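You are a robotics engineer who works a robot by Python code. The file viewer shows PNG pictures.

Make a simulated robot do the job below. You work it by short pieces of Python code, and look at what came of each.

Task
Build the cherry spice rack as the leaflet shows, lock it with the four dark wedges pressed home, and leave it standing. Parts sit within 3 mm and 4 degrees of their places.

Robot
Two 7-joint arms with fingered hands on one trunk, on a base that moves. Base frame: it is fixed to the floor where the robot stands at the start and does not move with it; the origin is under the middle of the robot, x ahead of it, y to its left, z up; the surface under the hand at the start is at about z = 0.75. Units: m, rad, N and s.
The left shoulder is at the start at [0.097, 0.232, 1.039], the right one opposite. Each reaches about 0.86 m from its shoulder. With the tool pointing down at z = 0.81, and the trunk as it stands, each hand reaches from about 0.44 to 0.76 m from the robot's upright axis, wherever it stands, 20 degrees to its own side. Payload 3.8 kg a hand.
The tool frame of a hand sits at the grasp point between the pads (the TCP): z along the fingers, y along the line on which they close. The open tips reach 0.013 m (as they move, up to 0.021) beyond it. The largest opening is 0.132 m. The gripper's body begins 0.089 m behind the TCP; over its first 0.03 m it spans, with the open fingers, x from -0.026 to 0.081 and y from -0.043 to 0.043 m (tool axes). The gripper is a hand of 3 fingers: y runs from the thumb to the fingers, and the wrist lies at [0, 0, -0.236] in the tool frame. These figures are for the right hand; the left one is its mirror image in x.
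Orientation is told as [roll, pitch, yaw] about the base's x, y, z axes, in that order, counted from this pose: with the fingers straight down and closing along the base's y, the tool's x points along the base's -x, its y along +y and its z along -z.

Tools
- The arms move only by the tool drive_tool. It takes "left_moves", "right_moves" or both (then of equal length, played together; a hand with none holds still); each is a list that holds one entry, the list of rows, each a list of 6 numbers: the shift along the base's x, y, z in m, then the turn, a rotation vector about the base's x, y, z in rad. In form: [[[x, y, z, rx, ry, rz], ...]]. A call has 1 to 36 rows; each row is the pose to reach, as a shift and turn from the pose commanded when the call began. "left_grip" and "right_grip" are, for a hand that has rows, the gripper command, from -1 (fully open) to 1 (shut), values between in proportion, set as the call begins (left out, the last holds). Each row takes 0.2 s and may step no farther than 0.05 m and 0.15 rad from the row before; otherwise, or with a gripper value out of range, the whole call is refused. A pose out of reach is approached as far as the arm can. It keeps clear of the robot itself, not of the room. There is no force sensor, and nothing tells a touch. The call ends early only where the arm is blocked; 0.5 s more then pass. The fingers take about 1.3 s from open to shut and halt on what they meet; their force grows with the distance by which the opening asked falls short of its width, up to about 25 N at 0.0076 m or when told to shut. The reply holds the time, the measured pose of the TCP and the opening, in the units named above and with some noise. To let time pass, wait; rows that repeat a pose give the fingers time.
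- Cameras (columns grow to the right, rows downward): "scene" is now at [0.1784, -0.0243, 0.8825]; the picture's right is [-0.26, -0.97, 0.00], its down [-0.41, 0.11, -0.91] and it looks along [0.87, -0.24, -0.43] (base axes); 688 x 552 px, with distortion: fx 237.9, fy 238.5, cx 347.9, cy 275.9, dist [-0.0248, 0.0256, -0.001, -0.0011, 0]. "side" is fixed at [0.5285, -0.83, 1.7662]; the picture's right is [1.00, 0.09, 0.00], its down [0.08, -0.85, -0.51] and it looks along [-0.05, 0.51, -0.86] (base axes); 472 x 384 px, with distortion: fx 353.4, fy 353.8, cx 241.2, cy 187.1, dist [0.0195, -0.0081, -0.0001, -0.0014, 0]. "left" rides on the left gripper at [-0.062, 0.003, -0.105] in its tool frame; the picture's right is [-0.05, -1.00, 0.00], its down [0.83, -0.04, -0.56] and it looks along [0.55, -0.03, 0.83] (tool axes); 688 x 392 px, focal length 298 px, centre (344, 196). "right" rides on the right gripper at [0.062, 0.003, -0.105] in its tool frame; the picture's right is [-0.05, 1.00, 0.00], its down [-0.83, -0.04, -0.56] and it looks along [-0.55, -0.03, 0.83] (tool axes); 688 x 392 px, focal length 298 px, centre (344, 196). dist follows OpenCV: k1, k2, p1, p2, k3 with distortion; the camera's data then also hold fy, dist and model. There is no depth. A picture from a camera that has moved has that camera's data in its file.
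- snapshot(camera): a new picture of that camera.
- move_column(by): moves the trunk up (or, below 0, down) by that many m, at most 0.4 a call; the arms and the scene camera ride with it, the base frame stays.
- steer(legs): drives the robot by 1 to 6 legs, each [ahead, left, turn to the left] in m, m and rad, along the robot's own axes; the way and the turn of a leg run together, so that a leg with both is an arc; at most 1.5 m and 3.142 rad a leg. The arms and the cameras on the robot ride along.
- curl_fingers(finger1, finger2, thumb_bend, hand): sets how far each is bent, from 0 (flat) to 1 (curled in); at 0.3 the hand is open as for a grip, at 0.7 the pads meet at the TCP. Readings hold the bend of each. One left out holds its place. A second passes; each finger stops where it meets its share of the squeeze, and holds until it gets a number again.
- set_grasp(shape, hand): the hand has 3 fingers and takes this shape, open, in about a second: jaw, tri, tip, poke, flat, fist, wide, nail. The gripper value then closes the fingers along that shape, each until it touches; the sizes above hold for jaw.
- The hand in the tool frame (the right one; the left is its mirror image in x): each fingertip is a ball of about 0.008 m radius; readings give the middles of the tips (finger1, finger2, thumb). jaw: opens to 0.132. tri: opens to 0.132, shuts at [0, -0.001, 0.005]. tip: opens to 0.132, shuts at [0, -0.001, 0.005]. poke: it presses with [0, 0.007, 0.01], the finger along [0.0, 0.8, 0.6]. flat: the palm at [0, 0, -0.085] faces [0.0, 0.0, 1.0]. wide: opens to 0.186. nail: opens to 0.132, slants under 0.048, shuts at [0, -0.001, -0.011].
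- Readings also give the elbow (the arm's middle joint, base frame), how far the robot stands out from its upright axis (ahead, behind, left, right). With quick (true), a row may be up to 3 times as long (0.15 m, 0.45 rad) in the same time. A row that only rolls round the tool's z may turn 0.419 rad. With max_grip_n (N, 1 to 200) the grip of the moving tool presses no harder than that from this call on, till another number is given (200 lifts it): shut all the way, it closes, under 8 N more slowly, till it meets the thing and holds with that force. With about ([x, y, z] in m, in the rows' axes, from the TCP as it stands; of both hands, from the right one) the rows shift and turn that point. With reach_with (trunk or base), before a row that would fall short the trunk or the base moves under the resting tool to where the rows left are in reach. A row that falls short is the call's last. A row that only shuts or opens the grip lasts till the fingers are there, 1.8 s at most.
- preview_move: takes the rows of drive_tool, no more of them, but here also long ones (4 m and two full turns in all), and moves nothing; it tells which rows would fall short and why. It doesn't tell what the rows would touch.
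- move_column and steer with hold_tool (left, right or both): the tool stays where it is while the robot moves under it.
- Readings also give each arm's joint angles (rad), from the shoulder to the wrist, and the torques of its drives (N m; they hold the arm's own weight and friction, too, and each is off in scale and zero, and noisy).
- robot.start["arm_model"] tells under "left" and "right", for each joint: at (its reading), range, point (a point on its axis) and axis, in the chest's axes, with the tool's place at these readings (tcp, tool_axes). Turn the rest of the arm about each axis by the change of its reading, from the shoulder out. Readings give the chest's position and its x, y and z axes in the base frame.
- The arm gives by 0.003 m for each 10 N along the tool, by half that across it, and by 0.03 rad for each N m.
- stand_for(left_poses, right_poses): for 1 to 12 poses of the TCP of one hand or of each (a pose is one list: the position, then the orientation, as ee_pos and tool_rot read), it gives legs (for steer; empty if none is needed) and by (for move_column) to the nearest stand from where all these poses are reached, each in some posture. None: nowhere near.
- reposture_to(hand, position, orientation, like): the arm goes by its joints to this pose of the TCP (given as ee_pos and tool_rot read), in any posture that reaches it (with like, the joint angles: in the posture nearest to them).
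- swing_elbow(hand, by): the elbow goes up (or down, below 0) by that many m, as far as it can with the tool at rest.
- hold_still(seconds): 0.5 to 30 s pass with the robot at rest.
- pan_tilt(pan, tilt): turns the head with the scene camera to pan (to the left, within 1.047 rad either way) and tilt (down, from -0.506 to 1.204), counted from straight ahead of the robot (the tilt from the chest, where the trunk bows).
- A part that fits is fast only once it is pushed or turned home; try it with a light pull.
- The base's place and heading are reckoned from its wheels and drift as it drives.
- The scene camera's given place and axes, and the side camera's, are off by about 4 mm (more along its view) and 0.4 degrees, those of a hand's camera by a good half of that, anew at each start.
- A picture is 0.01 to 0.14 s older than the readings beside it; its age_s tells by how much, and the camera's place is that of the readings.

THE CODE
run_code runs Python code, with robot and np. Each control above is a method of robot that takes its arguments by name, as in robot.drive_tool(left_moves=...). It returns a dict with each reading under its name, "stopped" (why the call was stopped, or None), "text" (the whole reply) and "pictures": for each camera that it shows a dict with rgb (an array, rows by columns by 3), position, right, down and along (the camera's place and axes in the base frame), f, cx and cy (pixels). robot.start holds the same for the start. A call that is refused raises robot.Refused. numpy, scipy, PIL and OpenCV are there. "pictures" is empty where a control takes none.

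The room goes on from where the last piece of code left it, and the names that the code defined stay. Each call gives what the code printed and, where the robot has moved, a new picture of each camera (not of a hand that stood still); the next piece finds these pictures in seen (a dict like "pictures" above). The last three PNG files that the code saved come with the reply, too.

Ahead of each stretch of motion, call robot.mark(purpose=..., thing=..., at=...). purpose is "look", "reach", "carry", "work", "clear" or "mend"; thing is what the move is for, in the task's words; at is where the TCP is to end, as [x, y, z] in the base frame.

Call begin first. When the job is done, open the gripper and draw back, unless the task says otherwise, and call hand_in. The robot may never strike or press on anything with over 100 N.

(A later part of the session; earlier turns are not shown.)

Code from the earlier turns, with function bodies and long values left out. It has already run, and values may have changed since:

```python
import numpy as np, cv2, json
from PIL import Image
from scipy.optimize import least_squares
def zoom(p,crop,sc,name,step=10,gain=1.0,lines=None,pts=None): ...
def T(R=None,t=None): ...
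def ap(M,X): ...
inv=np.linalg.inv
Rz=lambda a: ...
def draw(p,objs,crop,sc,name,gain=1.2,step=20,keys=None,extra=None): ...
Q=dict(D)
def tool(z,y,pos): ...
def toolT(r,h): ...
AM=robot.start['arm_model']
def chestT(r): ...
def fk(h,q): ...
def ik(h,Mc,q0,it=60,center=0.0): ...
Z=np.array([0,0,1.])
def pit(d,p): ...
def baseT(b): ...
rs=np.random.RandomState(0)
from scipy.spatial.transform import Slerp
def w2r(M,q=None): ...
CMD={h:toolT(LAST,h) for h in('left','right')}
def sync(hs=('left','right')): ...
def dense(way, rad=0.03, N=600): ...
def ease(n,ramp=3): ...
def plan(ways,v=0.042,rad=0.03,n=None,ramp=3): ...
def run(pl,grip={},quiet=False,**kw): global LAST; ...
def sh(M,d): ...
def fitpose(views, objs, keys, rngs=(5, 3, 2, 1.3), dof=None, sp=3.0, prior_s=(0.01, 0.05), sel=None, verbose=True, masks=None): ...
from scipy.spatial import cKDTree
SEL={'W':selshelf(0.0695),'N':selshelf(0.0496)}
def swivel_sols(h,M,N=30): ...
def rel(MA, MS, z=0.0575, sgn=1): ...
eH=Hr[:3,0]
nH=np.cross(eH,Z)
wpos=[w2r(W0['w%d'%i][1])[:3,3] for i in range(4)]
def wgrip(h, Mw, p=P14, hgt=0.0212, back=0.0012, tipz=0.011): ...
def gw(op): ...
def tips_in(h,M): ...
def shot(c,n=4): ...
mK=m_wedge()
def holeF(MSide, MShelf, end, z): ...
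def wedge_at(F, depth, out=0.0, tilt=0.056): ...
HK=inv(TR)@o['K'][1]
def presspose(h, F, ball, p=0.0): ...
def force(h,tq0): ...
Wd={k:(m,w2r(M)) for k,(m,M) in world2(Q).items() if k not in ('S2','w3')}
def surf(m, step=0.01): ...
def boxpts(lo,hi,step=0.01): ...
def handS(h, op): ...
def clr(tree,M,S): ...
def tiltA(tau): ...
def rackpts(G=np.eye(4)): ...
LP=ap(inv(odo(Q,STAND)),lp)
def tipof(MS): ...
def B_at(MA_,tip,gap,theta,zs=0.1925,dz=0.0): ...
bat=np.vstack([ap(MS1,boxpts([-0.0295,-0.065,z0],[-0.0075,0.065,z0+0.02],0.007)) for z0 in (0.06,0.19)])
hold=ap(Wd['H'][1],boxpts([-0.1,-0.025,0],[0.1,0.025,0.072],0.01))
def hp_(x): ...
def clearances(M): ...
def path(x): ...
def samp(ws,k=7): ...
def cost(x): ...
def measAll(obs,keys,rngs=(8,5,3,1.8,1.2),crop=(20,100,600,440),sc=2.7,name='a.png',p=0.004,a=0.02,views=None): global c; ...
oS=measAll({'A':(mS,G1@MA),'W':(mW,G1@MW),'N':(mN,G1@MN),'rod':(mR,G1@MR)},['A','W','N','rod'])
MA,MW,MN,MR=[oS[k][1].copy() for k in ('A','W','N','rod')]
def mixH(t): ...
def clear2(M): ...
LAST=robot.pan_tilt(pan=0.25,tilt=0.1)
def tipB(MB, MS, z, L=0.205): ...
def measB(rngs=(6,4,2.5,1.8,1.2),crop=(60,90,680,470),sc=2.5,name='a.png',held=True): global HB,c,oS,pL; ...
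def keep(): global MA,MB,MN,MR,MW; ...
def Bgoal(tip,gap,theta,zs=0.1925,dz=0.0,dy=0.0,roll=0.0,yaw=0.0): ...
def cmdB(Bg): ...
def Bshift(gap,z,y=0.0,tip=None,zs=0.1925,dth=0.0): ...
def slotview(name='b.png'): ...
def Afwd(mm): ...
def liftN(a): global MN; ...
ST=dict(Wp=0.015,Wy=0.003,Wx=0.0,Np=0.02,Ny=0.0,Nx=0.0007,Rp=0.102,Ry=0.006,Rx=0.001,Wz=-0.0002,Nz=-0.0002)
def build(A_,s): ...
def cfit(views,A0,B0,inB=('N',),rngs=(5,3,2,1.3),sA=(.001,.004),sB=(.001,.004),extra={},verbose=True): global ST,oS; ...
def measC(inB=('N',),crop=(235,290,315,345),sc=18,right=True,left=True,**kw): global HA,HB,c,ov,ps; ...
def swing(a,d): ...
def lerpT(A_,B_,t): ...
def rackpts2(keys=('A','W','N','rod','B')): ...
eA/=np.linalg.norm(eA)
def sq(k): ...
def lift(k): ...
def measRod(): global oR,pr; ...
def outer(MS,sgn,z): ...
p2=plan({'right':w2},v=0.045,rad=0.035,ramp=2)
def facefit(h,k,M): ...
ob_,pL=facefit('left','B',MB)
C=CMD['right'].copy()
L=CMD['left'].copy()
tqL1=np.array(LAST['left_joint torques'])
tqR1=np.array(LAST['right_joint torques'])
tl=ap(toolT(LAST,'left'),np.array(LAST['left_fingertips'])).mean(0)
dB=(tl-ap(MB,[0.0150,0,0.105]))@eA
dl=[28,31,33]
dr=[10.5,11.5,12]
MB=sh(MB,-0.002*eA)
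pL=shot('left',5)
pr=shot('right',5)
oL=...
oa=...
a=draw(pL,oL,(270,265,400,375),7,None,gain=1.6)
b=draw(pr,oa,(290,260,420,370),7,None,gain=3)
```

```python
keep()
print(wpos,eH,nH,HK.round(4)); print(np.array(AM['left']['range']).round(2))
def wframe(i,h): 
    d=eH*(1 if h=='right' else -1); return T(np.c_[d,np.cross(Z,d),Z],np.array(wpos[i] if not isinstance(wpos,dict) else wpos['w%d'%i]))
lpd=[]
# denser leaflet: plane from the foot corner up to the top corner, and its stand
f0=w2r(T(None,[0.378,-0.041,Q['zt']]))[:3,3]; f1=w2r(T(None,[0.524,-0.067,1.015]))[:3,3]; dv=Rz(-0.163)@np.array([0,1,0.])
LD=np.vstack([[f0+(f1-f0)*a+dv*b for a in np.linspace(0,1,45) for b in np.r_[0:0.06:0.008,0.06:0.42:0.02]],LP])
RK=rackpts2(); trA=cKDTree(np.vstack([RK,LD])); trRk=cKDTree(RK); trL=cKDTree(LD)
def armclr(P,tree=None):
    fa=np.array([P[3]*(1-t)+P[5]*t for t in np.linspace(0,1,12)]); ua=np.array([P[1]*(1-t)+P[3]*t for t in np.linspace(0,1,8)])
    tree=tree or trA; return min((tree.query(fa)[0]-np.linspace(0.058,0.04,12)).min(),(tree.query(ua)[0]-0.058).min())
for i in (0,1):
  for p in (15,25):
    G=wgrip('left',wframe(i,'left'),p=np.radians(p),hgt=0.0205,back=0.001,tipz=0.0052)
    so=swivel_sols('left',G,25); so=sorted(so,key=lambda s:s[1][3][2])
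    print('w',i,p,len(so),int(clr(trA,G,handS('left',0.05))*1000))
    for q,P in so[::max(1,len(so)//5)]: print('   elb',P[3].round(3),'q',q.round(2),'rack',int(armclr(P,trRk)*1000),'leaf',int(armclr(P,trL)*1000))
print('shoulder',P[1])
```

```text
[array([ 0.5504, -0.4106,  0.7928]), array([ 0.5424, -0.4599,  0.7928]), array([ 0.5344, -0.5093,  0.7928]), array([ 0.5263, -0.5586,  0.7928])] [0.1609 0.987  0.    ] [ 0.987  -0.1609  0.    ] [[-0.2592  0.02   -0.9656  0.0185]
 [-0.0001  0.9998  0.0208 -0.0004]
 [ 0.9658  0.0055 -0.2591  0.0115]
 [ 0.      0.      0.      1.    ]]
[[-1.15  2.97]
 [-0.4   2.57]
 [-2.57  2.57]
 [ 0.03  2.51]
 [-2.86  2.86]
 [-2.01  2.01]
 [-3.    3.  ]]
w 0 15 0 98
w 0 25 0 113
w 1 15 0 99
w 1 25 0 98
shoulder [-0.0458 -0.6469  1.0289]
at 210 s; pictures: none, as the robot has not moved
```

```python
b0=np.array(LAST['robot x, y, heading']); CHn=inv(baseT(b0))@chestT(LAST)
def holeFs(side,shelf): return holeF(oS[side][1],oS[shelf][1],-1,0)
FBl,FBu,FAu=holeFs('B','W'),holeFs('B','N'),holeFs('A','N')
print(FBl.round(3),FBu[:3,3],FAu[:3,3])
P15=np.radians(15)
def HKof(h,p=P15): return inv(wgrip(h,np.eye(4),p=p,hgt=0.0205,back=0.001,tipz=0.0052))
poses={'w0':wgrip('left',wframe(0,'left'),p=P15,hgt=0.0205,back=0.001,tipz=0.0052),'w1':wgrip('left',wframe(1,'left'),p=P15,hgt=0.0205,back=0.001,tipz=0.0052),
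 'Bl':wedge_at(FBl,0.0,out=0.003)@inv(HKof('left')),'Bu':wedge_at(FBu,-0.007,out=0.003)@inv(HKof('left')),'Blp':presspose('left',FBl,[-0.002,0,0.035]),'Bup':presspose('left',FBu,[-0.002,0,0.035])}
rgL=np.array(AM['left']['range'])
def family(h,M,b,N=14):
    Cc=baseT(b)@CHn; Mc=inv(Cc)@M; out=[]
    for t_ in range(N):
        q0=np.array([1.5,1.4,-1.1,1.3,-0.3,1.1,-0.3])+rs.randn(7)*np.array([.5,.4,.6,.3,.7,.2,.7])
        q,ep,er,P=ik(h,Mc,q0,it=50)
        if ep<1e-3 and er<5e-3: out.append((q,ap(Cc,P)))
    return sorted(out,key=lambda s:s[1][3][2])
for db in ([0.06,0,-0.15],[0.09,0,0],[0.10,0,-0.15],[0.06,0.03,-0.3]):
    b=b0+db; print('base',db)
    for k in ('w0','w1','Bl','Bu'):
        so=family('left',poses[k],b)
        print('  ',k,[(round(float(P[3][2]),2),int(armclr(P,trRk)*1000),int(armclr(P,trL)*1000),round(float(q[3]),2),round(float(q[5]),2)) for q,P in so[::max(1,len(so)//4)]])
```

```text
[[ 0.154  0.988 -0.005  0.29 ]
 [-0.988  0.154 -0.005 -0.247]
 [-0.004  0.005  1.     0.815]
 [ 0.     0.     0.     1.   ]] [ 0.2892 -0.2461  0.9502] [ 0.3429 -0.5853  0.9506]
base [0.06, 0, -0.15]
   w0 [(0.84, 39, 38, 1.02, 1.5), (0.93, 60, 11, 1.03, 1.19), (0.94, 60, 11, 1.03, 1.17), (0.95, 60, 11, 1.04, 1.16), (1.0, 61, 18, 1.04, 1.15)]
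   w1 [(0.85, 37, 54, 1.07, 1.31), (0.92, 48, 37, 1.08, 1.1), (0.93, 48, 36, 1.09, 1.07), (0.95, 49, 37, 1.09, 1.04), (0.96, 49, 38, 1.09, 1.04)]
   Bl [(1.09, 151, 158, 2.32, 0.79), (1.13, 153, 158, 2.33, 0.82), (1.14, 155, 158, 2.33, 0.84), (1.14, 157, 158, 2.33, 0.86), (1.16, 163, 158, 2.32, 0.92)]
   Bu [(0.99, 158, 229, 2.36, 0.98), (1.17, 153, 229, 2.37, 0.95), (1.18, 153, 229, 2.37, 0.96), (1.21, 156, 229, 2.36, 1.04), (1.22, 157, 229, 2.36, 1.05)]
base [0.09, 0, 0]
   w0 [(0.88, 60, 18, 0.99, 1.31), (0.9, 66, 13, 0.99, 1.23), (0.95, 68, 10, 1.0, 1.15), (0.99, 68, 15, 1.0, 1.14), (1.01, 67, 21, 1.0, 1.16)]
   w1 [(0.86, 43, 48, 1.03, 1.27), (0.9, 51, 38, 1.04, 1.14), (0.92, 53, 36, 1.04, 1.1), (0.96, 55, 37, 1.04, 1.04), (1.0, 56, 47, 1.04, 1.04)]
   Bl [(0.84, 169, 158, 2.31, 1.05), (1.09, 161, 158, 2.35, 0.73), (1.11, 165, 158, 2.35, 0.74), (1.11, 168, 158, 2.35, 0.75), (1.12, 169, 158, 2.34, 0.76)]
   Bu [(0.94, 186, 229, 2.33, 0.94), (1.09, 199, 229, 2.29, 0.79), (1.14, 162, 229, 2.4, 0.84), (1.17, 165, 229, 2.39, 0.89), (1.22, 170, 229, 2.37, 0.99)]
base [0.1, 0, -0.15]
   w0 [(0.88, 62, -8, 1.29, 1.16), (0.91, 63, -11, 1.29, 1.09), (0.96, 65, -10, 1.3, 1.02), (0.98, 66, -7, 1.3, 1.0), (1.02, 67, 0, 1.3, 1.02)]
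   w1 [(0.84, 44, 24, 1.32, 1.21), (0.9, 53, 9, 1.33, 0.99), (0.94, 54, 10, 1.34, 0.92), (0.97, 55, 13, 1.34, 0.89), (1.01, 58, 22, 1.34, 0.9)]
   Bl [(1.05, 116, 158, 2.41, 0.81), (1.14, 116, 158, 2.43, 0.83), (1.15, 119, 158, 2.43, 0.86), (1.17, 123, 158, 2.43, 0.91), (1.19, 129, 158, 2.43, 0.99)]
   Bu [(0.98, 149, 229, 2.41, 0.92)]
base [0.06, 0.03, -0.3]
   w0 [(0.82, 52, 20, 1.23, 1.44), (0.91, 70, -10, 1.24, 1.1), (0.94, 71, -9, 1.25, 1.04), (0.95, 71, -9, 1.25, 1.03), (0.99, 71, -4, 1.26, 1.01)]
   w1 [(0.8, 8, 63, 1.27, 1.47), (0.9, 57, 11, 1.28, 1.0), (0.94, 59, 12, 1.29, 0.93), (0.96, 60, 14, 1.29, 0.91), (0.97, 60, 16, 1.29, 0.9)]
   Bl [(0.93, 160, 158, 2.39, 0.85), (1.13, 125, 158, 2.43, 0.8), (1.18, 132, 158, 2.44, 0.91), (1.18, 134, 158, 2.44, 0.95), (1.21, 144, 158, 2.43, 1.11)]
   Bu []
at 210 s; pictures: none, as the robot has not moved
```

```python
_,P_,_=fk('left',LAST['left_joint angles']); P_=ap(chestT(LAST),P_); print(P_.round(3))
S0=P_[1]; l1=np.linalg.norm(P_[3]-P_[1]); l2=np.linalg.norm(P_[5]-P_[3]); print(l1,l2)
def elb(S,Wr,phi):
    d=Wr-S; D=np.linalg.norm(d); u=d/D
    if D>l1+l2-0.008: return None
    a=(l1*l1-l2*l2+D*D)/(2*D); r=np.sqrt(l1*l1-a*a); v=np.cross(Z,u); v/=np.linalg.norm(v); w=np.cross(u,v)
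    return S+a*u+r*(np.cos(phi)*v+np.sin(phi)*w)
def cl2(S,Wr,phi):
    E=elb(S,Wr,phi)
    if E is None: return -0.099
    P=np.zeros((6,3)); P[1]=S;P[3]=E;P[5]=Wr; return armclr(P)
for pdeg in (15,22):
  Ws=[ap(sh(wgrip('left',wframe(i,'left'),p=np.radians(pdeg),hgt=0.0205,back=0.001,tipz=0.0052),dz*Z+bk*eH),[0,0,-0.236]) for i in (0,1) for dz,bk in ((0,0),(0.055,0),(0.01,0.02))]
  print('pitch',pdeg)
  for dx in (0.06,0.075,0.09,0.11):
    for dy in (-0.09,-0.06,-0.03,0,0.03):
        S=S0+[dx,dy,0]; print((dx,dy),[int(1000*min(cl2(S,W_,np.radians(ph)) for W_ in Ws)) for ph in (-30,-15,0,15,30,45,60,75)])
```

```text
[[-0.085 -0.241  1.007]
 [-0.064 -0.175  1.008]
 [-0.039 -0.082  1.015]
 [ 0.043  0.131  1.016]
 [ 0.122  0.104  0.962]
 [ 0.256 -0.004  0.856]
 [ 0.264 -0.059  0.856]]
0.32379125501816386 0.29913635702404956
pitch 15
(0.06, -0.09) [-99, -99, -99, -99, -99, -99, -99, -99]
(0.06, -0.06) [-3, -1, 0, 0, 0, 0, -3, -20]
(0.06, -0.03) [11, 14, 14, 13, 10, 9, 7, -8]
(0.06, 0) [23, 24, 24, 23, 19, 16, 12, 2]
(0.06, 0.03) [23, 20, 19, 21, 23, 21, 15, 9]
(0.075, -0.09) [-1, 0, 0, 1, 4, 7, -6, -25]
(0.075, -0.06) [11, 13, 13, 14, 16, 18, 10, -10]
(0.075, -0.03) [24, 23, 21, 23, 26, 28, 21, 4]
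(0.075, 0) [18, 13, 12, 14, 19, 25, 30, 14]
(0.075, 0.03) [9, 5, 4, 7, 12, 19, 27, 21]
(0.09, -0.09) [3, 4, 5, 7, 12, 14, 0, -15]
(0.09, -0.06) [17, 20, 20, 22, 24, 27, 15, -1]
(0.09, -0.03) [17, 11, 10, 13, 17, 25, 31, 11]
(0.09, 0) [7, 2, 1, 4, 10, 18, 28, 24]
(0.09, 0.03) [0, -6, -7, -3, 2, 11, 22, 33]
(0.11, -0.09) [8, 12, 14, 17, 23, 17, 5, -8]
(0.11, -0.06) [16, 9, 8, 11, 16, 24, 20, 3]
(0.11, -0.03) [6, 0, -2, 1, 8, 17, 28, 17]
(0.11, 0) [-3, -10, -11, -8, 0, 10, 22, 31]
(0.11, 0.03) [-12, -19, -20, -16, -8, 3, 16, 30]
pitch 22
(0.06, -0.09) [-17, -12, -9, -4, 2, 0, -11, -24]
(0.06, -0.06) [-1, 3, 6, 8, 12, 12, 1, -14]
(0.06, -0.03) [12, 15, 19, 20, 22, 22, 11, -4]
(0.06, 0) [21, 25, 28, 29, 29, 29, 19, 4]
(0.06, 0.03) [25, 23, 22, 23, 27, 33, 25, 12]
(0.075, -0.09) [-2, 2, 4, 10, 17, 11, 0, -13]
(0.075, -0.06) [10, 15, 18, 22, 26, 27, 13, -2]
(0.075, -0.03) [24, 26, 24, 26, 30, 37, 27, 9]
(0.075, 0) [21, 17, 17, 18, 23, 30, 34, 18]
(0.075, 0.03) [13, 9, 10, 12, 17, 24, 34, 26]
(0.09, -0.09) [1, 6, 9, 15, 24, 18, 6, -3]
(0.09, -0.06) [15, 21, 24, 26, 31, 34, 20, 7]
(0.09, -0.03) [20, 16, 15, 17, 22, 31, 35, 19]
(0.09, 0) [11, 7, 7, 10, 15, 24, 35, 30]
(0.09, 0.03) [3, -1, 0, 3, 9, 18, 29, 39]
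(0.11, -0.09) [6, 12, 17, 24, 30, 21, 11, 3]
(0.11, -0.06) [20, 14, 14, 16, 21, 31, 25, 13]
(0.11, -0.03) [9, 4, 4, 7, 13, 23, 36, 24]
(0.11, 0) [0, -5, -4, 0, 6, 16, 29, 37]
(0.11, 0.03) [-8, -13, -13, -7, 0, 10, 23, 39]
at 210 s; pictures: none, as the robot has not moved
```

```python
C=CMD['right'].copy(); L=CMD['left'].copy()
robot.mark(purpose='clear',thing='rack',at=[float(x) for x in sh(L,0.075*eA)[:3,3]])
run({'left':[sh(L,d/1000*eA) for d in (4,9,22,45,66,75)],'right':[sh(C,-d/1000*eA) for d in (3,7,14,22,28,30)]},grip={'left':gw(0.1),'right':gw(0.1)})
measC(inB=('N','W','rod'),crop=(220,110,680,470),sc=3.2,right=False,left=False,sA=(0.003,0.02),sB=(0.003,0.02),rngs=(5,3,2,1.3)); keep()
print({k:round(v,4) for k,v in Q.items() if k.startswith('o')})
```

```text
t 211.8 stopped None base [-0.1502, -0.4198, 0.025] chest [-0.0983, -0.4165, 1.0198]
  left [0.2793, -0.1713, 0.8582] [-2.917, 1.57, -1.185] w 0.1006 q [1.089, 1.756, -1.161, 1.864, 0.372, 1.108, -0.761] elb [0.0168, 0.1357, 1.0413]
  right [0.3489, -0.6155, 0.8618] [-1.283, -1.569, 3.01] w 0.0989 q [1.307, 1.431, -1.101, 1.463, 0.054, 1.356, -0.403] elb [0.1153, -0.9258, 0.9769]
  off left [ 0.2  0.9  2.5 -0.7 -0.3  4. ]
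  off right [ 0.9  0.7 -0.3 -0.2 -1.8 -1. ]
 fit 0:A n236 0.18 | 0:W n556 0.52 | 0:N n557 0.28 | 0:rod n211 0.31 | 0:B n234 0.22 | 1:A n96 0.26 | 1:W n136 0.34 | 1:N n156 0.43 | 1:rod n70 0.42 | 1:B n67 0.20
 dA,dB [ 0.2  0.1 -0.  -0.2 -0.1  0.3 -0.1  0.  -0.1  0.6  1.3 -1. ] cams [ 0.1 -0.2 -0.2  0.1  0.3  0.4 -0.1  0.1  0.2 -0.2 -0.3 -0.4]
at B: N [-54.9   0.   -0.2   5.6   4.2   0.3] W [-54.   -0.1  -0.2   5.6   4.9  -2.1] rod [-13.2   0.   -0.    0.    5.3   1.3]
{'Wp': np.float64(1.3), 'Wy': np.float64(0.7), 'Wx': np.float64(0.2), 'Np': np.float64(0.6), 'Ny': np.float64(3.1), 'Nx': np.float64(0.6), 'Rp': np.float64(1.6), 'Ry': np.float64(4.0), 'Rx': np.float64(-0.3), 'Wz': np.float64(-0.1), 'Nz': np.float64(-0.3)}
A [ 0.3408 -0.5722  0.7509] [0.0005 0.0008 1.    ] B [ 0.2923 -0.2596  0.7501] [-0.0044 -0.0036  1.    ]
{'o1x': np.float64(-0.0026), 'o1y': np.float64(0.0022), 'o1a': np.float64(0.008), 'o2x': np.float64(0.0016), 'o2y': np.float64(0.0), 'o2a': np.float64(-0.0008), 'o3x': np.float64(-0.0056), 'o3y': np.float64(0.0005), 'o3a': np.float64(0.0108), 'o4x': np.float64(-0.0013), 'o4y': np.float64(-0.0004), 'o4a': np.float64(0.0014)}
at 212 s; pictures: scene, right, left, side, a.png, b.png
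```

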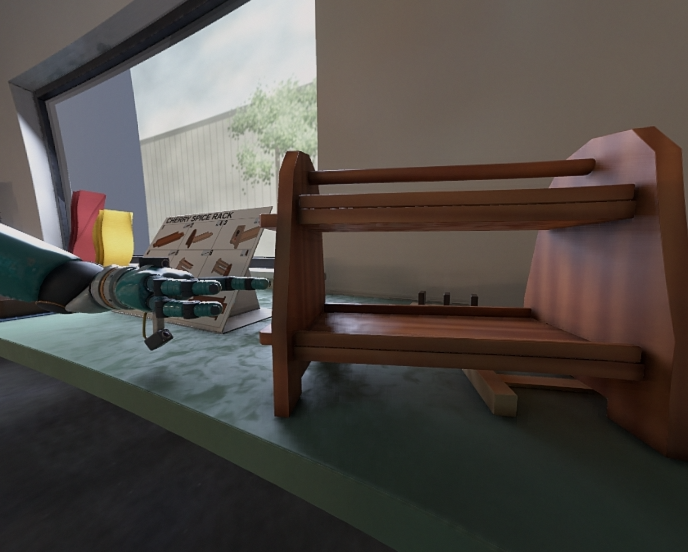

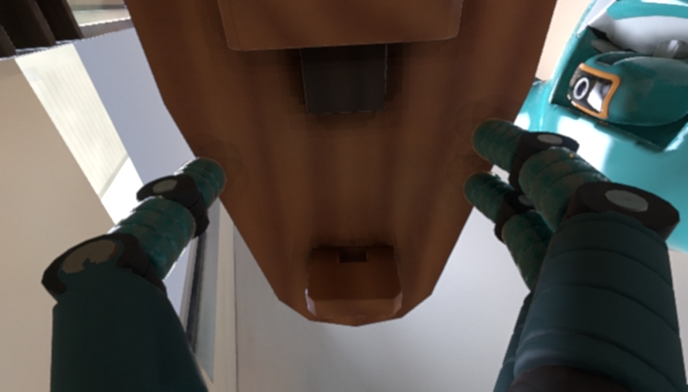

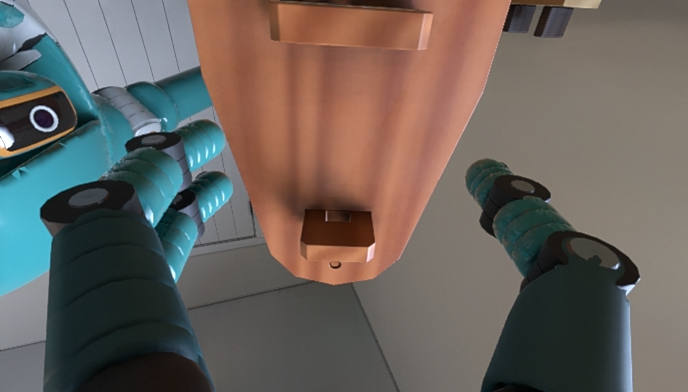

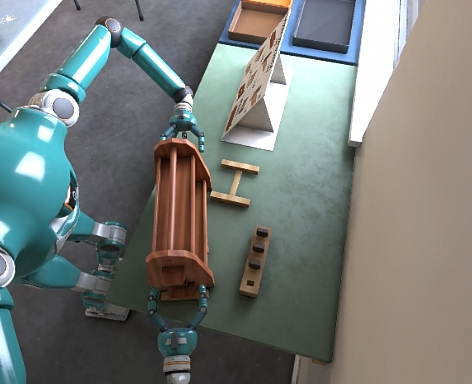

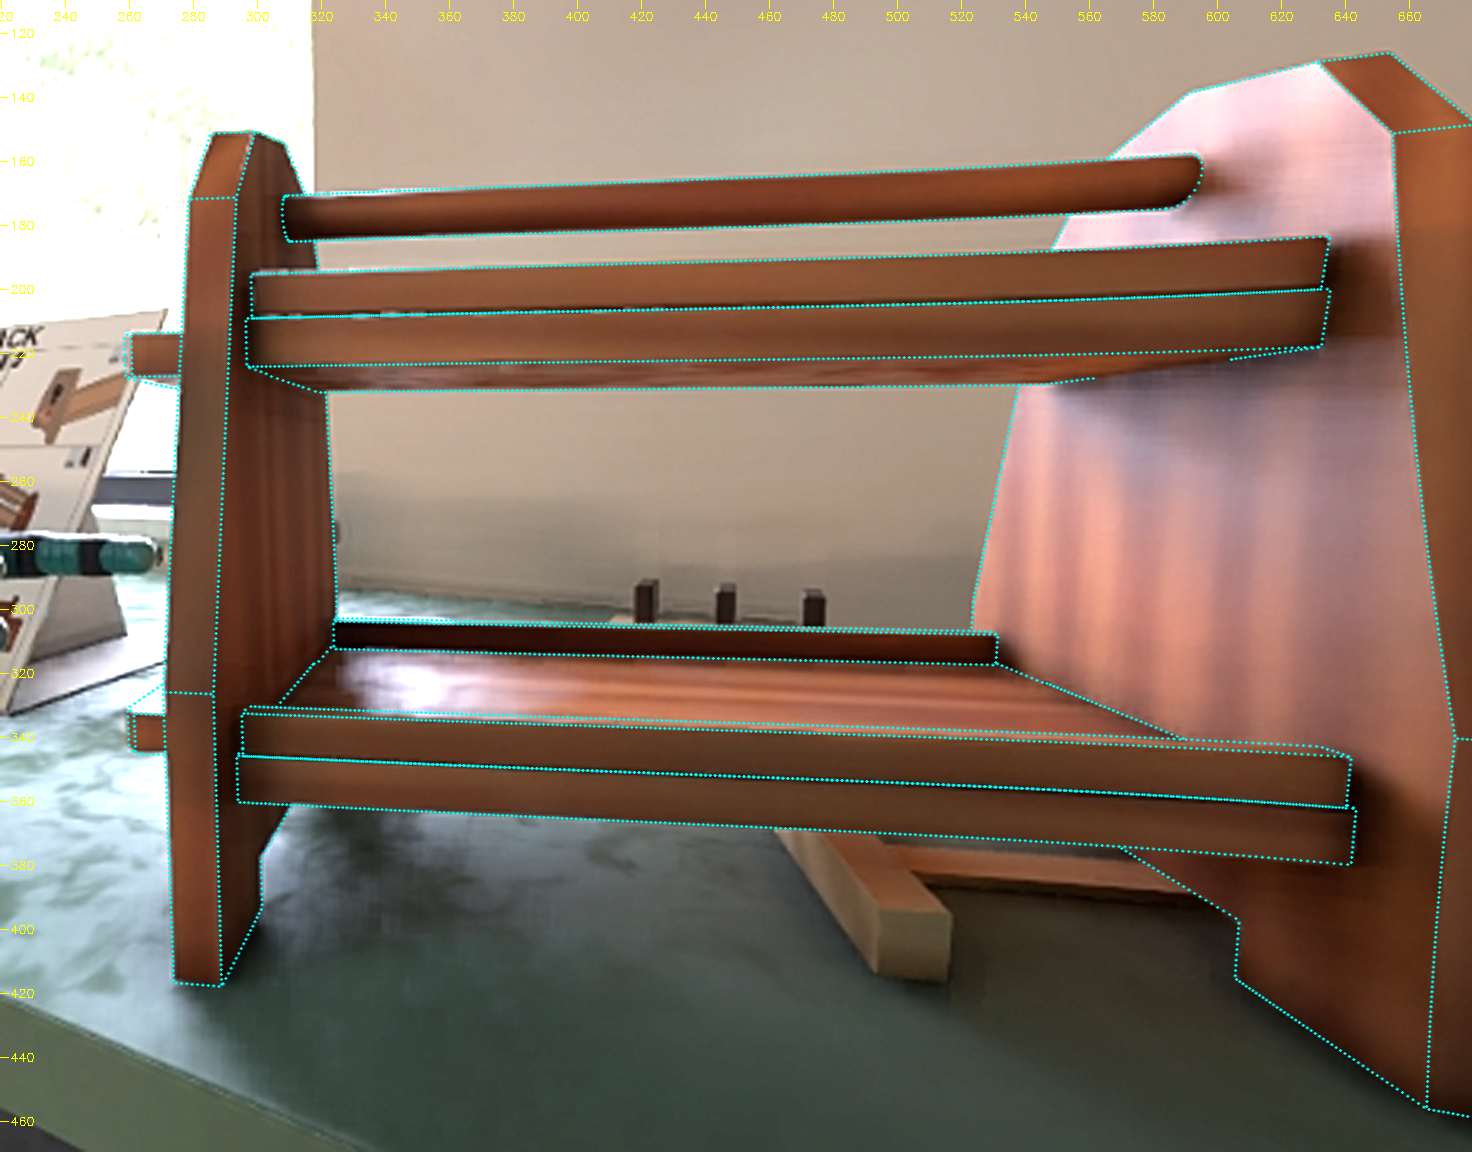

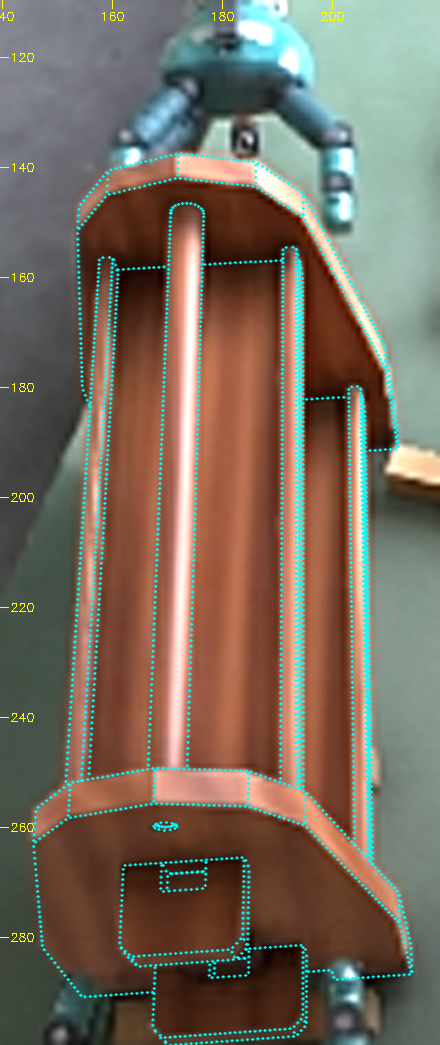

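```python
import inspect
ps=shot('scene',4); pd=shot('side',4)
zoom(ps,(0,0,688,552),1.6,'a.png',step=50,gain=1.2); zoom(pd,(0,0,472,384),2.4,'b.png',step=50,gain=1.2)
print(LAST['text'])
print(oS.keys(), Wd.keys(), wpos)
```

```text
time_s: 211.8
left_ee_pos: [0.2793, -0.1713, 0.8582]
left_tool_rot: [-2.917, 1.57, -1.185]
left_grip_width: 0.1006
left_shape: wide
left_bend: [0.4, 0.4, 0.4]
left_fingertips: [[-0.0124, 0.0577, 0.0062], [0.0122, 0.0573, 0.006], [0.0003, -0.0597, 0.0048]]
left_joint angles: [1.089, 1.756, -1.161, 1.864, 0.372, 1.108, -0.761]
left_joint torques: [6.41, 9.98, 5.44, 0.04, 0.52, 0.64, 0.0]
left_elbow: [0.0168, 0.1357, 1.0413]
right_ee_pos: [0.3489, -0.6155, 0.8618]
right_tool_rot: [-1.283, -1.569, 3.01]
right_grip_width: 0.0989
right_shape: wide
right_bend: [0.4, 0.4, 0.4]
right_fingertips: [[0.0111, 0.0567, 0.0053], [-0.012, 0.0575, 0.005], [-0.0002, -0.0591, 0.0044]]
right_joint angles: [1.307, 1.431, -1.101, 1.463, 0.054, 1.356, -0.403]
right_joint torques: [10.57, 10.55, 5.27, 0.21, 0.73, 0.5, -0.03]
right_elbow: [0.1153, -0.9258, 0.9769]
left joints allow a turn about the tool's z of: [2.269, -3.84]
right joints allow a turn about the tool's z of: [3.665, -3.491]
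trunk travel left (down, up): [-0.32, 0.162]
robot x, y, heading: [-0.1502, -0.4198, 0.025]
stands out: [0.577, 0.285, 0.619, 0.581]
chest position: [-0.0983, -0.4165, 1.0198]
chest axes: [[0.8544, 0.0208, -0.5192], [-0.0244, 0.9997, 0.0], [0.519, 0.0127, 0.8547]]
head pan, tilt: [0.251, 0.099]
dict_keys(['A', 'W', 'N', 'rod', 'B']) dict_keys(['S1', 'N', 'rod', 'H', 'w0', 'w1', 'w2', 'A', 'W']) [array([ 0.5504, -0.4106,  0.7928]), array([ 0.5424, -0.4599,  0.7928]), array([ 0.5344, -0.5093,  0.7928]), array([ 0.5263, -0.5586,  0.7928])]
at 212 s; pictures: a.png, b.png
```

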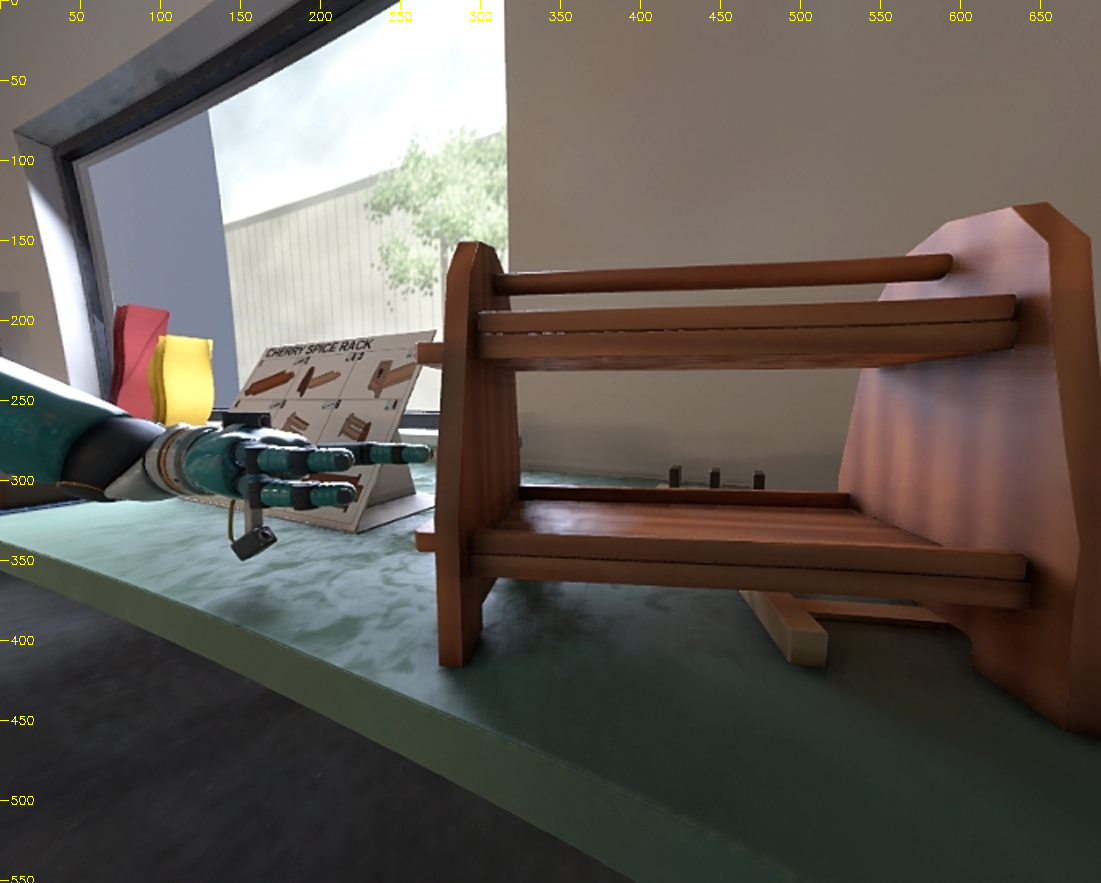

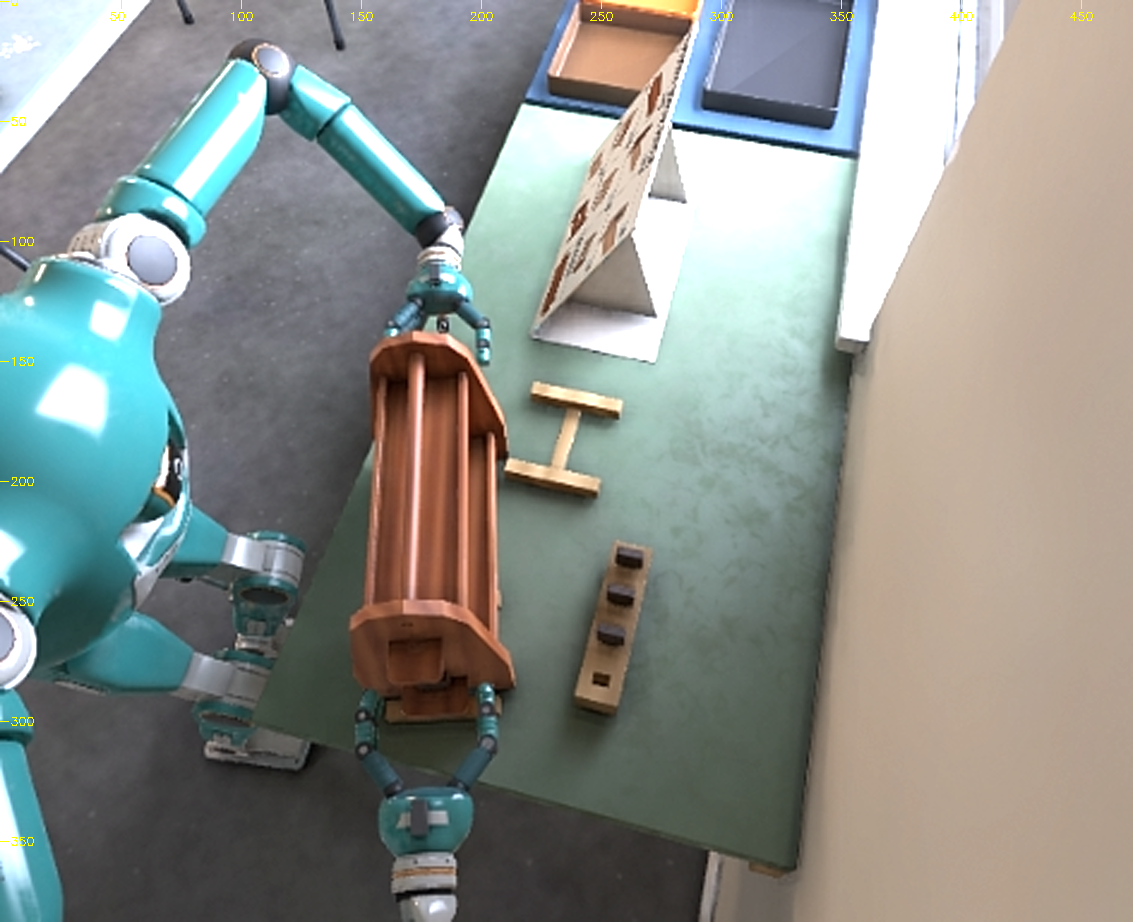

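```python
from scipy.spatial import cKDTree
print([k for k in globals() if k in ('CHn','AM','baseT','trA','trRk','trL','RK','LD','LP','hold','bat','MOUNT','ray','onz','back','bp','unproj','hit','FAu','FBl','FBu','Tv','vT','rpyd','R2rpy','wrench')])
print(np.round(CHn,4)); print(np.round(inv(baseT(LAST['robot x, y, heading']))@chestT(LAST),4))
print(RK.shape,LD.shape,LP.shape,hold.shape,bat.shape, trA.n, trRk.n, trL.n)
print(LD.min(0),LD.max(0),hold.min(0),hold.max(0),bat.min(0),bat.max(0))
for F in (FAu,FBl,FBu): print(np.round(F,4))
print(mK if not isinstance(mK,dict) else {k:np.array(v).shape for k,v in mK.items()})
fs=[k for k,v in globals().items() if inspect.isfunction(v)]; print(fs)
```

```text
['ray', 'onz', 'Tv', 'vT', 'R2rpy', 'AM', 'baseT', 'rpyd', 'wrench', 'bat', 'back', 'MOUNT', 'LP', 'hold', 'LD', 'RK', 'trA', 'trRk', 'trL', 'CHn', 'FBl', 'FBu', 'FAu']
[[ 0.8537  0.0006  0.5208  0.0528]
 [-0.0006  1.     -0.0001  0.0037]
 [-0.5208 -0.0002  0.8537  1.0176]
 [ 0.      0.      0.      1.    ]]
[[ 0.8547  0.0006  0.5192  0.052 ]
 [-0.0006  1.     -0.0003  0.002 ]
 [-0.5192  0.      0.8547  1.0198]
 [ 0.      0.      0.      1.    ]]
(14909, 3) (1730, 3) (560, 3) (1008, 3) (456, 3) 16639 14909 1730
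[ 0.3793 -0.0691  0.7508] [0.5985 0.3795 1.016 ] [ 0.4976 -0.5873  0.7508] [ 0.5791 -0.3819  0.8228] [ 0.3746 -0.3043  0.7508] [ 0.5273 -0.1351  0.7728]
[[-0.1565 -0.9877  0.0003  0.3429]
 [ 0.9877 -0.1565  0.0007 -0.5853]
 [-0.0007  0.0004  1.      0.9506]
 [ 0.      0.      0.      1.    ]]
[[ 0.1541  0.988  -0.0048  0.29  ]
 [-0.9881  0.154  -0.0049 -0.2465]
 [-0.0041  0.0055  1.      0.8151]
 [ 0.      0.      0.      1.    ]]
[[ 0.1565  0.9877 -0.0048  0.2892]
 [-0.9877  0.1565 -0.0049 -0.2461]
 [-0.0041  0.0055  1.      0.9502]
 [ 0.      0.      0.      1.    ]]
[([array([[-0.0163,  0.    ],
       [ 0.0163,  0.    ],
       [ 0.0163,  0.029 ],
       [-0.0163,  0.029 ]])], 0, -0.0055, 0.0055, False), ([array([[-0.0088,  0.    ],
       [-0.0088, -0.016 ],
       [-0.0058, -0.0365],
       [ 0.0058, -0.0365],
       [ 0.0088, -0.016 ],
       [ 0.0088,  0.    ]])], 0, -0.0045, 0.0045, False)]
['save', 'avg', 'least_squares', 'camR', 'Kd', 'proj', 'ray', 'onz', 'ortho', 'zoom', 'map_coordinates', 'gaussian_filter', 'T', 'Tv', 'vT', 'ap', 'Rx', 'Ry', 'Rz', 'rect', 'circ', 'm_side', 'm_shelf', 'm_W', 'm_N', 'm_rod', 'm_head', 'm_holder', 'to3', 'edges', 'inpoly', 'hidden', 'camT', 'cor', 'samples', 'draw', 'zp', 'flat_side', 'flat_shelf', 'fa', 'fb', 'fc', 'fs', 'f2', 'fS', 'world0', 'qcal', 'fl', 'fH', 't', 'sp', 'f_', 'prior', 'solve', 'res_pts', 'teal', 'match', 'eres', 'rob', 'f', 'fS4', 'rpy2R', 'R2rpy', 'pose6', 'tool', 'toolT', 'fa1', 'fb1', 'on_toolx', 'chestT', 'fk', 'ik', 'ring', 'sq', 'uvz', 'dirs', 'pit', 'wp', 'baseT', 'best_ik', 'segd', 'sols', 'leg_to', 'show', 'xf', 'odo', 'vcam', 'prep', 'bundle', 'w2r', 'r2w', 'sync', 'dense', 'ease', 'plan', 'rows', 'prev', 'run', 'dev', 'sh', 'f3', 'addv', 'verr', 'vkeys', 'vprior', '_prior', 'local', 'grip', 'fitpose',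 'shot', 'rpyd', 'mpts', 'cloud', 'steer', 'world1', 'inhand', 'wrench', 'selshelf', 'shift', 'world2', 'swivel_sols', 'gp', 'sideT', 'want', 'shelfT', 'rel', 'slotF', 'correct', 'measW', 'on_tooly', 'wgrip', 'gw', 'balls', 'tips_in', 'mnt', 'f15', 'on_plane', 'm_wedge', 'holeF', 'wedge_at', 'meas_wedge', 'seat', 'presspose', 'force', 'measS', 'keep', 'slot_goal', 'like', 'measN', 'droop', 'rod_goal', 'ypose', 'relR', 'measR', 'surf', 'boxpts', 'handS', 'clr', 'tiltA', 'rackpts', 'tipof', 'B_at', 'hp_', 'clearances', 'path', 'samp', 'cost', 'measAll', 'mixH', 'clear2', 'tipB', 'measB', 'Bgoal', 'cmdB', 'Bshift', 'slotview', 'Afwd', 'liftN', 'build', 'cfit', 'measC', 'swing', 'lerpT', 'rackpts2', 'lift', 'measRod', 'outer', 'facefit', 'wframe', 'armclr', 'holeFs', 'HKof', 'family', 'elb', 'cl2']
at 212 s; pictures: none, as the robot has not moved
```

```python
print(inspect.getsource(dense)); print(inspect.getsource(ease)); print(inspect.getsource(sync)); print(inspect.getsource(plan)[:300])
b0=np.array(LAST['robot x, y, heading']); bN=b0+[0.07,-0.02,0]
def mkobs():
    global RK,trRk,trL,trA,trH,holdB
    RK=rackpts2(); 
    RK=np.vstack([RK,ap(wedge_at(holeFs('A','W'),0.036,tilt=0),boxpts([-.0055,-.016,0],[.0055,.016,.029],.006))])
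    trRk=cKDTree(RK); trL=cKDTree(LD); trA=cKDTree(np.vstack([RK,LD])); trH=cKDTree(np.vstack([hold[hold[:,2]<0.795],bat]))
mkobs()
def follow(h,Ms,q0,b,op,held=False,Cc=None):
    Cc=baseT(b)@CHn if Cc is None else Cc; q=np.array(q0); S=handS(h,op); out=[]
    if held: S=np.vstack([S,np.c_[ap(HKof(h),np.array([[0,0,.02],[0,0,0],[0,0,-.015],[0,0,-.031],[0,.012,.015],[0,-.012,.015]])),[.008,.008,.008,.006,.006,.006]]])
    for M in Ms:
        q,ep,er,P=ik(h,inv(Cc)@M,q,it=25); P=ap(Cc,P); Sw=ap(M,S[:,:3])
        out.append([clr(trRk,M,S),clr(trL,M,S),min(clr(trH,M,S),(Sw[:,2]-S[:,3]).min()-0.7508),armclr(P,trRk),armclr(P,trL),ep,er,*q,*P[3]])
    return np.array(out)
def densify(ways,rad=0.03,n=24):
    p,R,L=dense(list(ways),rad); u=np.linspace(0,len(p)-1,n); pp=np.stack([np.interp(u,np.arange(len(p)),p[:,k]) for k in range(3)],1); RR=Slerp(np.arange(len(p)),R)(u)
    return [T(RR[i].as_matrix(),pp[i]) for i in range(n)]
def GR(i,h): return wgrip(h,wframe(i,h),p=P15,hgt=0.0205,back=0.001,tipz=0.0052)
L0=sh(toolT(LAST,'left'),[0.07,-0.02,0]); R0=sh(toolT(LAST,'right'),[0.07,-0.02,0])
np.set_printoptions(linewidth=220,suppress=True,precision=3)
g2=GR(2,'right'); print(g2)
o=follow('right',densify([R0,sh(g2,-0.05*eH+0.03*Z),sh(g2,-0.02*eH+0.006*Z),g2],n=10),LAST['right_joint angles'],bN,0.05); print(o)
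pre=wedge_at(FAu,-0.007,out=0.003)@inv(HKof('right'))
o2=follow('right',densify([g2,sh(g2,0.055*Z),sh(lerpT(g2,pre,0.6),-0.03*eA+0.06*Z),sh(pre,-0.01*eA+0.01*Z),pre],n=12),o[-1,7:14],bN,0.035,held=True); print(o2)
g0=GR(0,'left'); g1=GR(1,'left'); print(g0)
```

```text
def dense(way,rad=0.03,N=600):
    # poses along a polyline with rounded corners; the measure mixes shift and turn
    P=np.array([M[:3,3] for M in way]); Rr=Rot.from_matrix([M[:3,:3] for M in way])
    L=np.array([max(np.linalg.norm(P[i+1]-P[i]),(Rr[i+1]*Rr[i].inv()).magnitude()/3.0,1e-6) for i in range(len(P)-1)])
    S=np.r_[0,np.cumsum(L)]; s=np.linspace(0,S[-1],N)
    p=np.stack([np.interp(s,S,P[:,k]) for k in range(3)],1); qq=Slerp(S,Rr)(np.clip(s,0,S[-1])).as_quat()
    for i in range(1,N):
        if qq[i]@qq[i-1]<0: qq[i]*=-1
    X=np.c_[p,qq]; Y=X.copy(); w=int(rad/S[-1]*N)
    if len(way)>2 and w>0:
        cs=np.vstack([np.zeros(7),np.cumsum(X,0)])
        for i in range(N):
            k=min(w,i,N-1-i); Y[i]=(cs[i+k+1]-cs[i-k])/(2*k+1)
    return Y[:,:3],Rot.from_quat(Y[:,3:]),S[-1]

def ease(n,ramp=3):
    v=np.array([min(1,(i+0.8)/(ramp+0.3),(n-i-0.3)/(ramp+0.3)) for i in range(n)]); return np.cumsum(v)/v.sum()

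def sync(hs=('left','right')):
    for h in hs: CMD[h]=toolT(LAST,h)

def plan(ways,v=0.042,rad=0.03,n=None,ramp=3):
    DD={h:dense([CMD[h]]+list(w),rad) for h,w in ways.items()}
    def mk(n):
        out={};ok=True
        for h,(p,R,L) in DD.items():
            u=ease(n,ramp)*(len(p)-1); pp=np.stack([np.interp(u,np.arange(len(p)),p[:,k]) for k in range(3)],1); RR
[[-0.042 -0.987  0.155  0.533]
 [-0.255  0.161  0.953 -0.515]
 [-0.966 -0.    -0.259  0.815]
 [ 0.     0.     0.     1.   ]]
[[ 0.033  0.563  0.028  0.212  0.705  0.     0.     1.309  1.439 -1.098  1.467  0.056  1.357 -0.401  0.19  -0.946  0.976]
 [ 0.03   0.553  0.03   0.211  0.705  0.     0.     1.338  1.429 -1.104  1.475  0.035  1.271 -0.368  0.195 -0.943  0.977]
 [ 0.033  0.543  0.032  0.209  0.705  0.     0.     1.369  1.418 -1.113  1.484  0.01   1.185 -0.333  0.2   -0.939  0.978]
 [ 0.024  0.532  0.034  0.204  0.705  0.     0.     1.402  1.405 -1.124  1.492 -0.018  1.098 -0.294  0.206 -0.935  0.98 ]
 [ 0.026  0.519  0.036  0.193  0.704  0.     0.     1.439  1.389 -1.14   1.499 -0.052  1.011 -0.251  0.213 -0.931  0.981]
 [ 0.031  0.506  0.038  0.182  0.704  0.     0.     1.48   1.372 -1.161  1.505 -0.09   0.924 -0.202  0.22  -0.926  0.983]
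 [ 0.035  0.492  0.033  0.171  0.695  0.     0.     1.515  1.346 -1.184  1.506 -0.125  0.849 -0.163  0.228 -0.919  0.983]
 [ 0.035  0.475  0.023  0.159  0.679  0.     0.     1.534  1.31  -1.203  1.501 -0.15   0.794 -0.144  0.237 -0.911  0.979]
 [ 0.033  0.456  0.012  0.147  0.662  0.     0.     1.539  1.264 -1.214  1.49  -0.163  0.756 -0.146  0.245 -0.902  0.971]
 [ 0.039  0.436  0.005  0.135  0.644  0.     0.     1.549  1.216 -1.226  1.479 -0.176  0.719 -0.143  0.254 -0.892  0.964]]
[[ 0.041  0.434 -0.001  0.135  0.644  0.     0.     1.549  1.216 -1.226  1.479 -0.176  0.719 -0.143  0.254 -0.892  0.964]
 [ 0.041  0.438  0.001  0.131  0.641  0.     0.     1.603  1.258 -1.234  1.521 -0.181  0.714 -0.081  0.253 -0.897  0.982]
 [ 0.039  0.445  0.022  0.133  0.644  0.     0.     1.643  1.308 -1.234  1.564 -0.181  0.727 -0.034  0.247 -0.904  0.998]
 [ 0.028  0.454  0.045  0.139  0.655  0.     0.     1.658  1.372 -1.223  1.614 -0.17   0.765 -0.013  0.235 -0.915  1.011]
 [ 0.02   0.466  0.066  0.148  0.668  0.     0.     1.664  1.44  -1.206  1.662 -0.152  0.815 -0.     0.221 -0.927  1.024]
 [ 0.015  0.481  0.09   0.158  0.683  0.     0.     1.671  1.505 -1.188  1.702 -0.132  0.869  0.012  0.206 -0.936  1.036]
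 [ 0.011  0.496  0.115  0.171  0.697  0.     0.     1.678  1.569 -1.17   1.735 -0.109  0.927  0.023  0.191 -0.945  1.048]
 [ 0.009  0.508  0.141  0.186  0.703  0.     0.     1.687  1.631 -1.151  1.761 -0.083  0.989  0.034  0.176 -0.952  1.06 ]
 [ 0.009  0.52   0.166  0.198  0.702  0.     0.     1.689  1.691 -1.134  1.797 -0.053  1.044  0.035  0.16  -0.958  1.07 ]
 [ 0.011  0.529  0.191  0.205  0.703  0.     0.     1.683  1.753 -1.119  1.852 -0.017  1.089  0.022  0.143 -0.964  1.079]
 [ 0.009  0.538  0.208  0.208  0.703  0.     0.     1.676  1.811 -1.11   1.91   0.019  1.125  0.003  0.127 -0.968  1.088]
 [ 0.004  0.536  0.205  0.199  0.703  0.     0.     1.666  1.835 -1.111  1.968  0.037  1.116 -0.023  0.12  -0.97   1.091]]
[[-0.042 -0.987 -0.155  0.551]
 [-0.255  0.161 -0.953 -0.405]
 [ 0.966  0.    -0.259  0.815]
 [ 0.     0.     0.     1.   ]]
at 212 s; pictures: none, as the robot has not moved
```

```python
def LP_(x,y,z,yaw,p):
    d=np.array([np.sin(yaw),-np.cos(yaw),0]); return tool(pit(d,p),-np.cross(Z,d),[x,y,z])
def par(M):
    z=M[:3,2]; return np.r_[M[:3,3],np.arctan2(z[0],-z[1]),np.arcsin(-z[2])]
print(par(L0),par(g0),par(g1))
import time
def optpath(h,M0,tail,vias,q0,b,op,held=False,n=16,want_=(0.03,0.035,0.02,0.03,0.035),head=[],skip=(1,2),nfev=25,Cc=None):
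    x0=np.array(vias,float).ravel(); k=len(vias)
    def ways(x): return [M0]+list(head)+[LP_(*v) for v in x.reshape(k,5)]+list(tail)
    def f(x):
        W=ways(x); Ms=densify(W,n=n); o=follow(h,Ms,q0,b,op,held,Cc)
        pen=np.maximum(0,np.array(want_)-o[:,:5]); pen[:skip[0]]=0; pen[len(pen)-skip[1]:]=0
        P=np.array([np.r_[M[:3,3],ap(M,[0,0,-.236])] for M in Ms])
        return np.r_[pen.ravel()*10,o[:,5]*30,np.diff(P,2,axis=0).ravel()*2,np.diff(P,axis=0).ravel()*0.7,np.maximum(0,np.abs(o[:,12])-1.85)*.5,(x-x0)*0.02]
    r=least_squares(f,x0,x_scale=np.tile([.01,.01,.01,.05,.05],k),diff_step=None,jac=lambda x:np.array([(f(x+d)-f(x-d))/(2*d.max()) for d in np.diag(np.tile([.002,.002,.002,.01,.01],k))]).T,max_nfev=nfev)
    return ways(r.x),r.x.reshape(k,5)
t0=time.time()
vias=[[0.43,-0.22,0.865,0.35,0.1],[0.50,-0.32,0.865,0.35,0.15],[0.545,-0.355,0.85,0.05,0.22]]
W=[L0]+[LP_(*v) for v in vias]+[sh(g0,0.02*eH+0.008*Z),g0]
o=follow('left',densify(W,n=16),LAST['left_joint angles'],bN,0.05); print(o); print(time.time()-t0)
```

```text
[ 0.349 -0.191  0.858  0.161 -0.001] [ 0.551 -0.405  0.815 -0.162  0.262] [ 0.543 -0.454  0.815 -0.162  0.262]
[[ 0.024  0.051  0.024  0.182  0.083  0.     0.     1.091  1.767 -1.158  1.876  0.378  1.104 -0.762  0.088  0.117  1.042]
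 [ 0.023  0.043  0.03   0.181  0.076  0.     0.     1.126  1.749 -1.14   1.882  0.387  0.997 -0.723  0.093  0.115  1.039]
 [ 0.009  0.035  0.035  0.181  0.068  0.     0.     1.165  1.726 -1.124  1.886  0.388  0.886 -0.682  0.1    0.114  1.035]
 [ 0.008  0.032  0.026  0.18   0.059  0.     0.     1.21   1.692 -1.113  1.886  0.373  0.78  -0.635  0.109  0.111  1.029]
 [ 0.009  0.032  0.021  0.164  0.047  0.     0.     1.263  1.64  -1.113  1.88   0.333  0.691 -0.579  0.123  0.107  1.02 ]
 [ 0.01   0.028  0.023  0.148  0.032  0.     0.     1.324  1.577 -1.127  1.866  0.28   0.623 -0.518  0.14   0.1    1.01 ]
 [ 0.023  0.016  0.025  0.134  0.019  0.     0.     1.39   1.513 -1.153  1.843  0.229  0.565 -0.459  0.159  0.091  1.001]
 [ 0.039  0.011  0.033  0.122  0.014  0.     0.     1.459  1.448 -1.188  1.811  0.18   0.52  -0.402  0.178  0.08   0.995]
 [ 0.055  0.009  0.04   0.117  0.012  0.     0.     1.538  1.383 -1.242  1.742  0.122  0.539 -0.339  0.199  0.066  0.992]
 [ 0.072  0.008  0.043  0.123  0.004  0.     0.     1.616  1.315 -1.302  1.629  0.061  0.631 -0.281  0.219  0.05   0.992]
 [ 0.088  0.017  0.044  0.127 -0.004  0.     0.     1.68   1.236 -1.35   1.491  0.009  0.754 -0.237  0.24   0.031  0.99 ]
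 [ 0.1    0.032  0.042  0.121 -0.008  0.     0.     1.731  1.149 -1.383  1.341 -0.033  0.883 -0.21   0.261  0.008  0.987]
 [ 0.109  0.046  0.037  0.103 -0.006  0.     0.     1.767  1.055 -1.408  1.187 -0.066  1.013 -0.202  0.279 -0.017  0.982]
 [ 0.115  0.063  0.026  0.083  0.003  0.     0.     1.792  0.955 -1.427  1.029 -0.094  1.141 -0.209  0.295 -0.045  0.975]
 [ 0.119  0.081  0.014  0.06   0.016  0.     0.     1.811  0.855 -1.442  0.881 -0.116  1.248 -0.223  0.308 -0.074  0.967]
 [ 0.115  0.099  0.005  0.044  0.032  0.     0.     1.815  0.788 -1.45   0.82  -0.126  1.267 -0.233  0.314 -0.094  0.96 ]]
0.09791731834411621
at 212 s; pictures: none, as the robot has not moved
```

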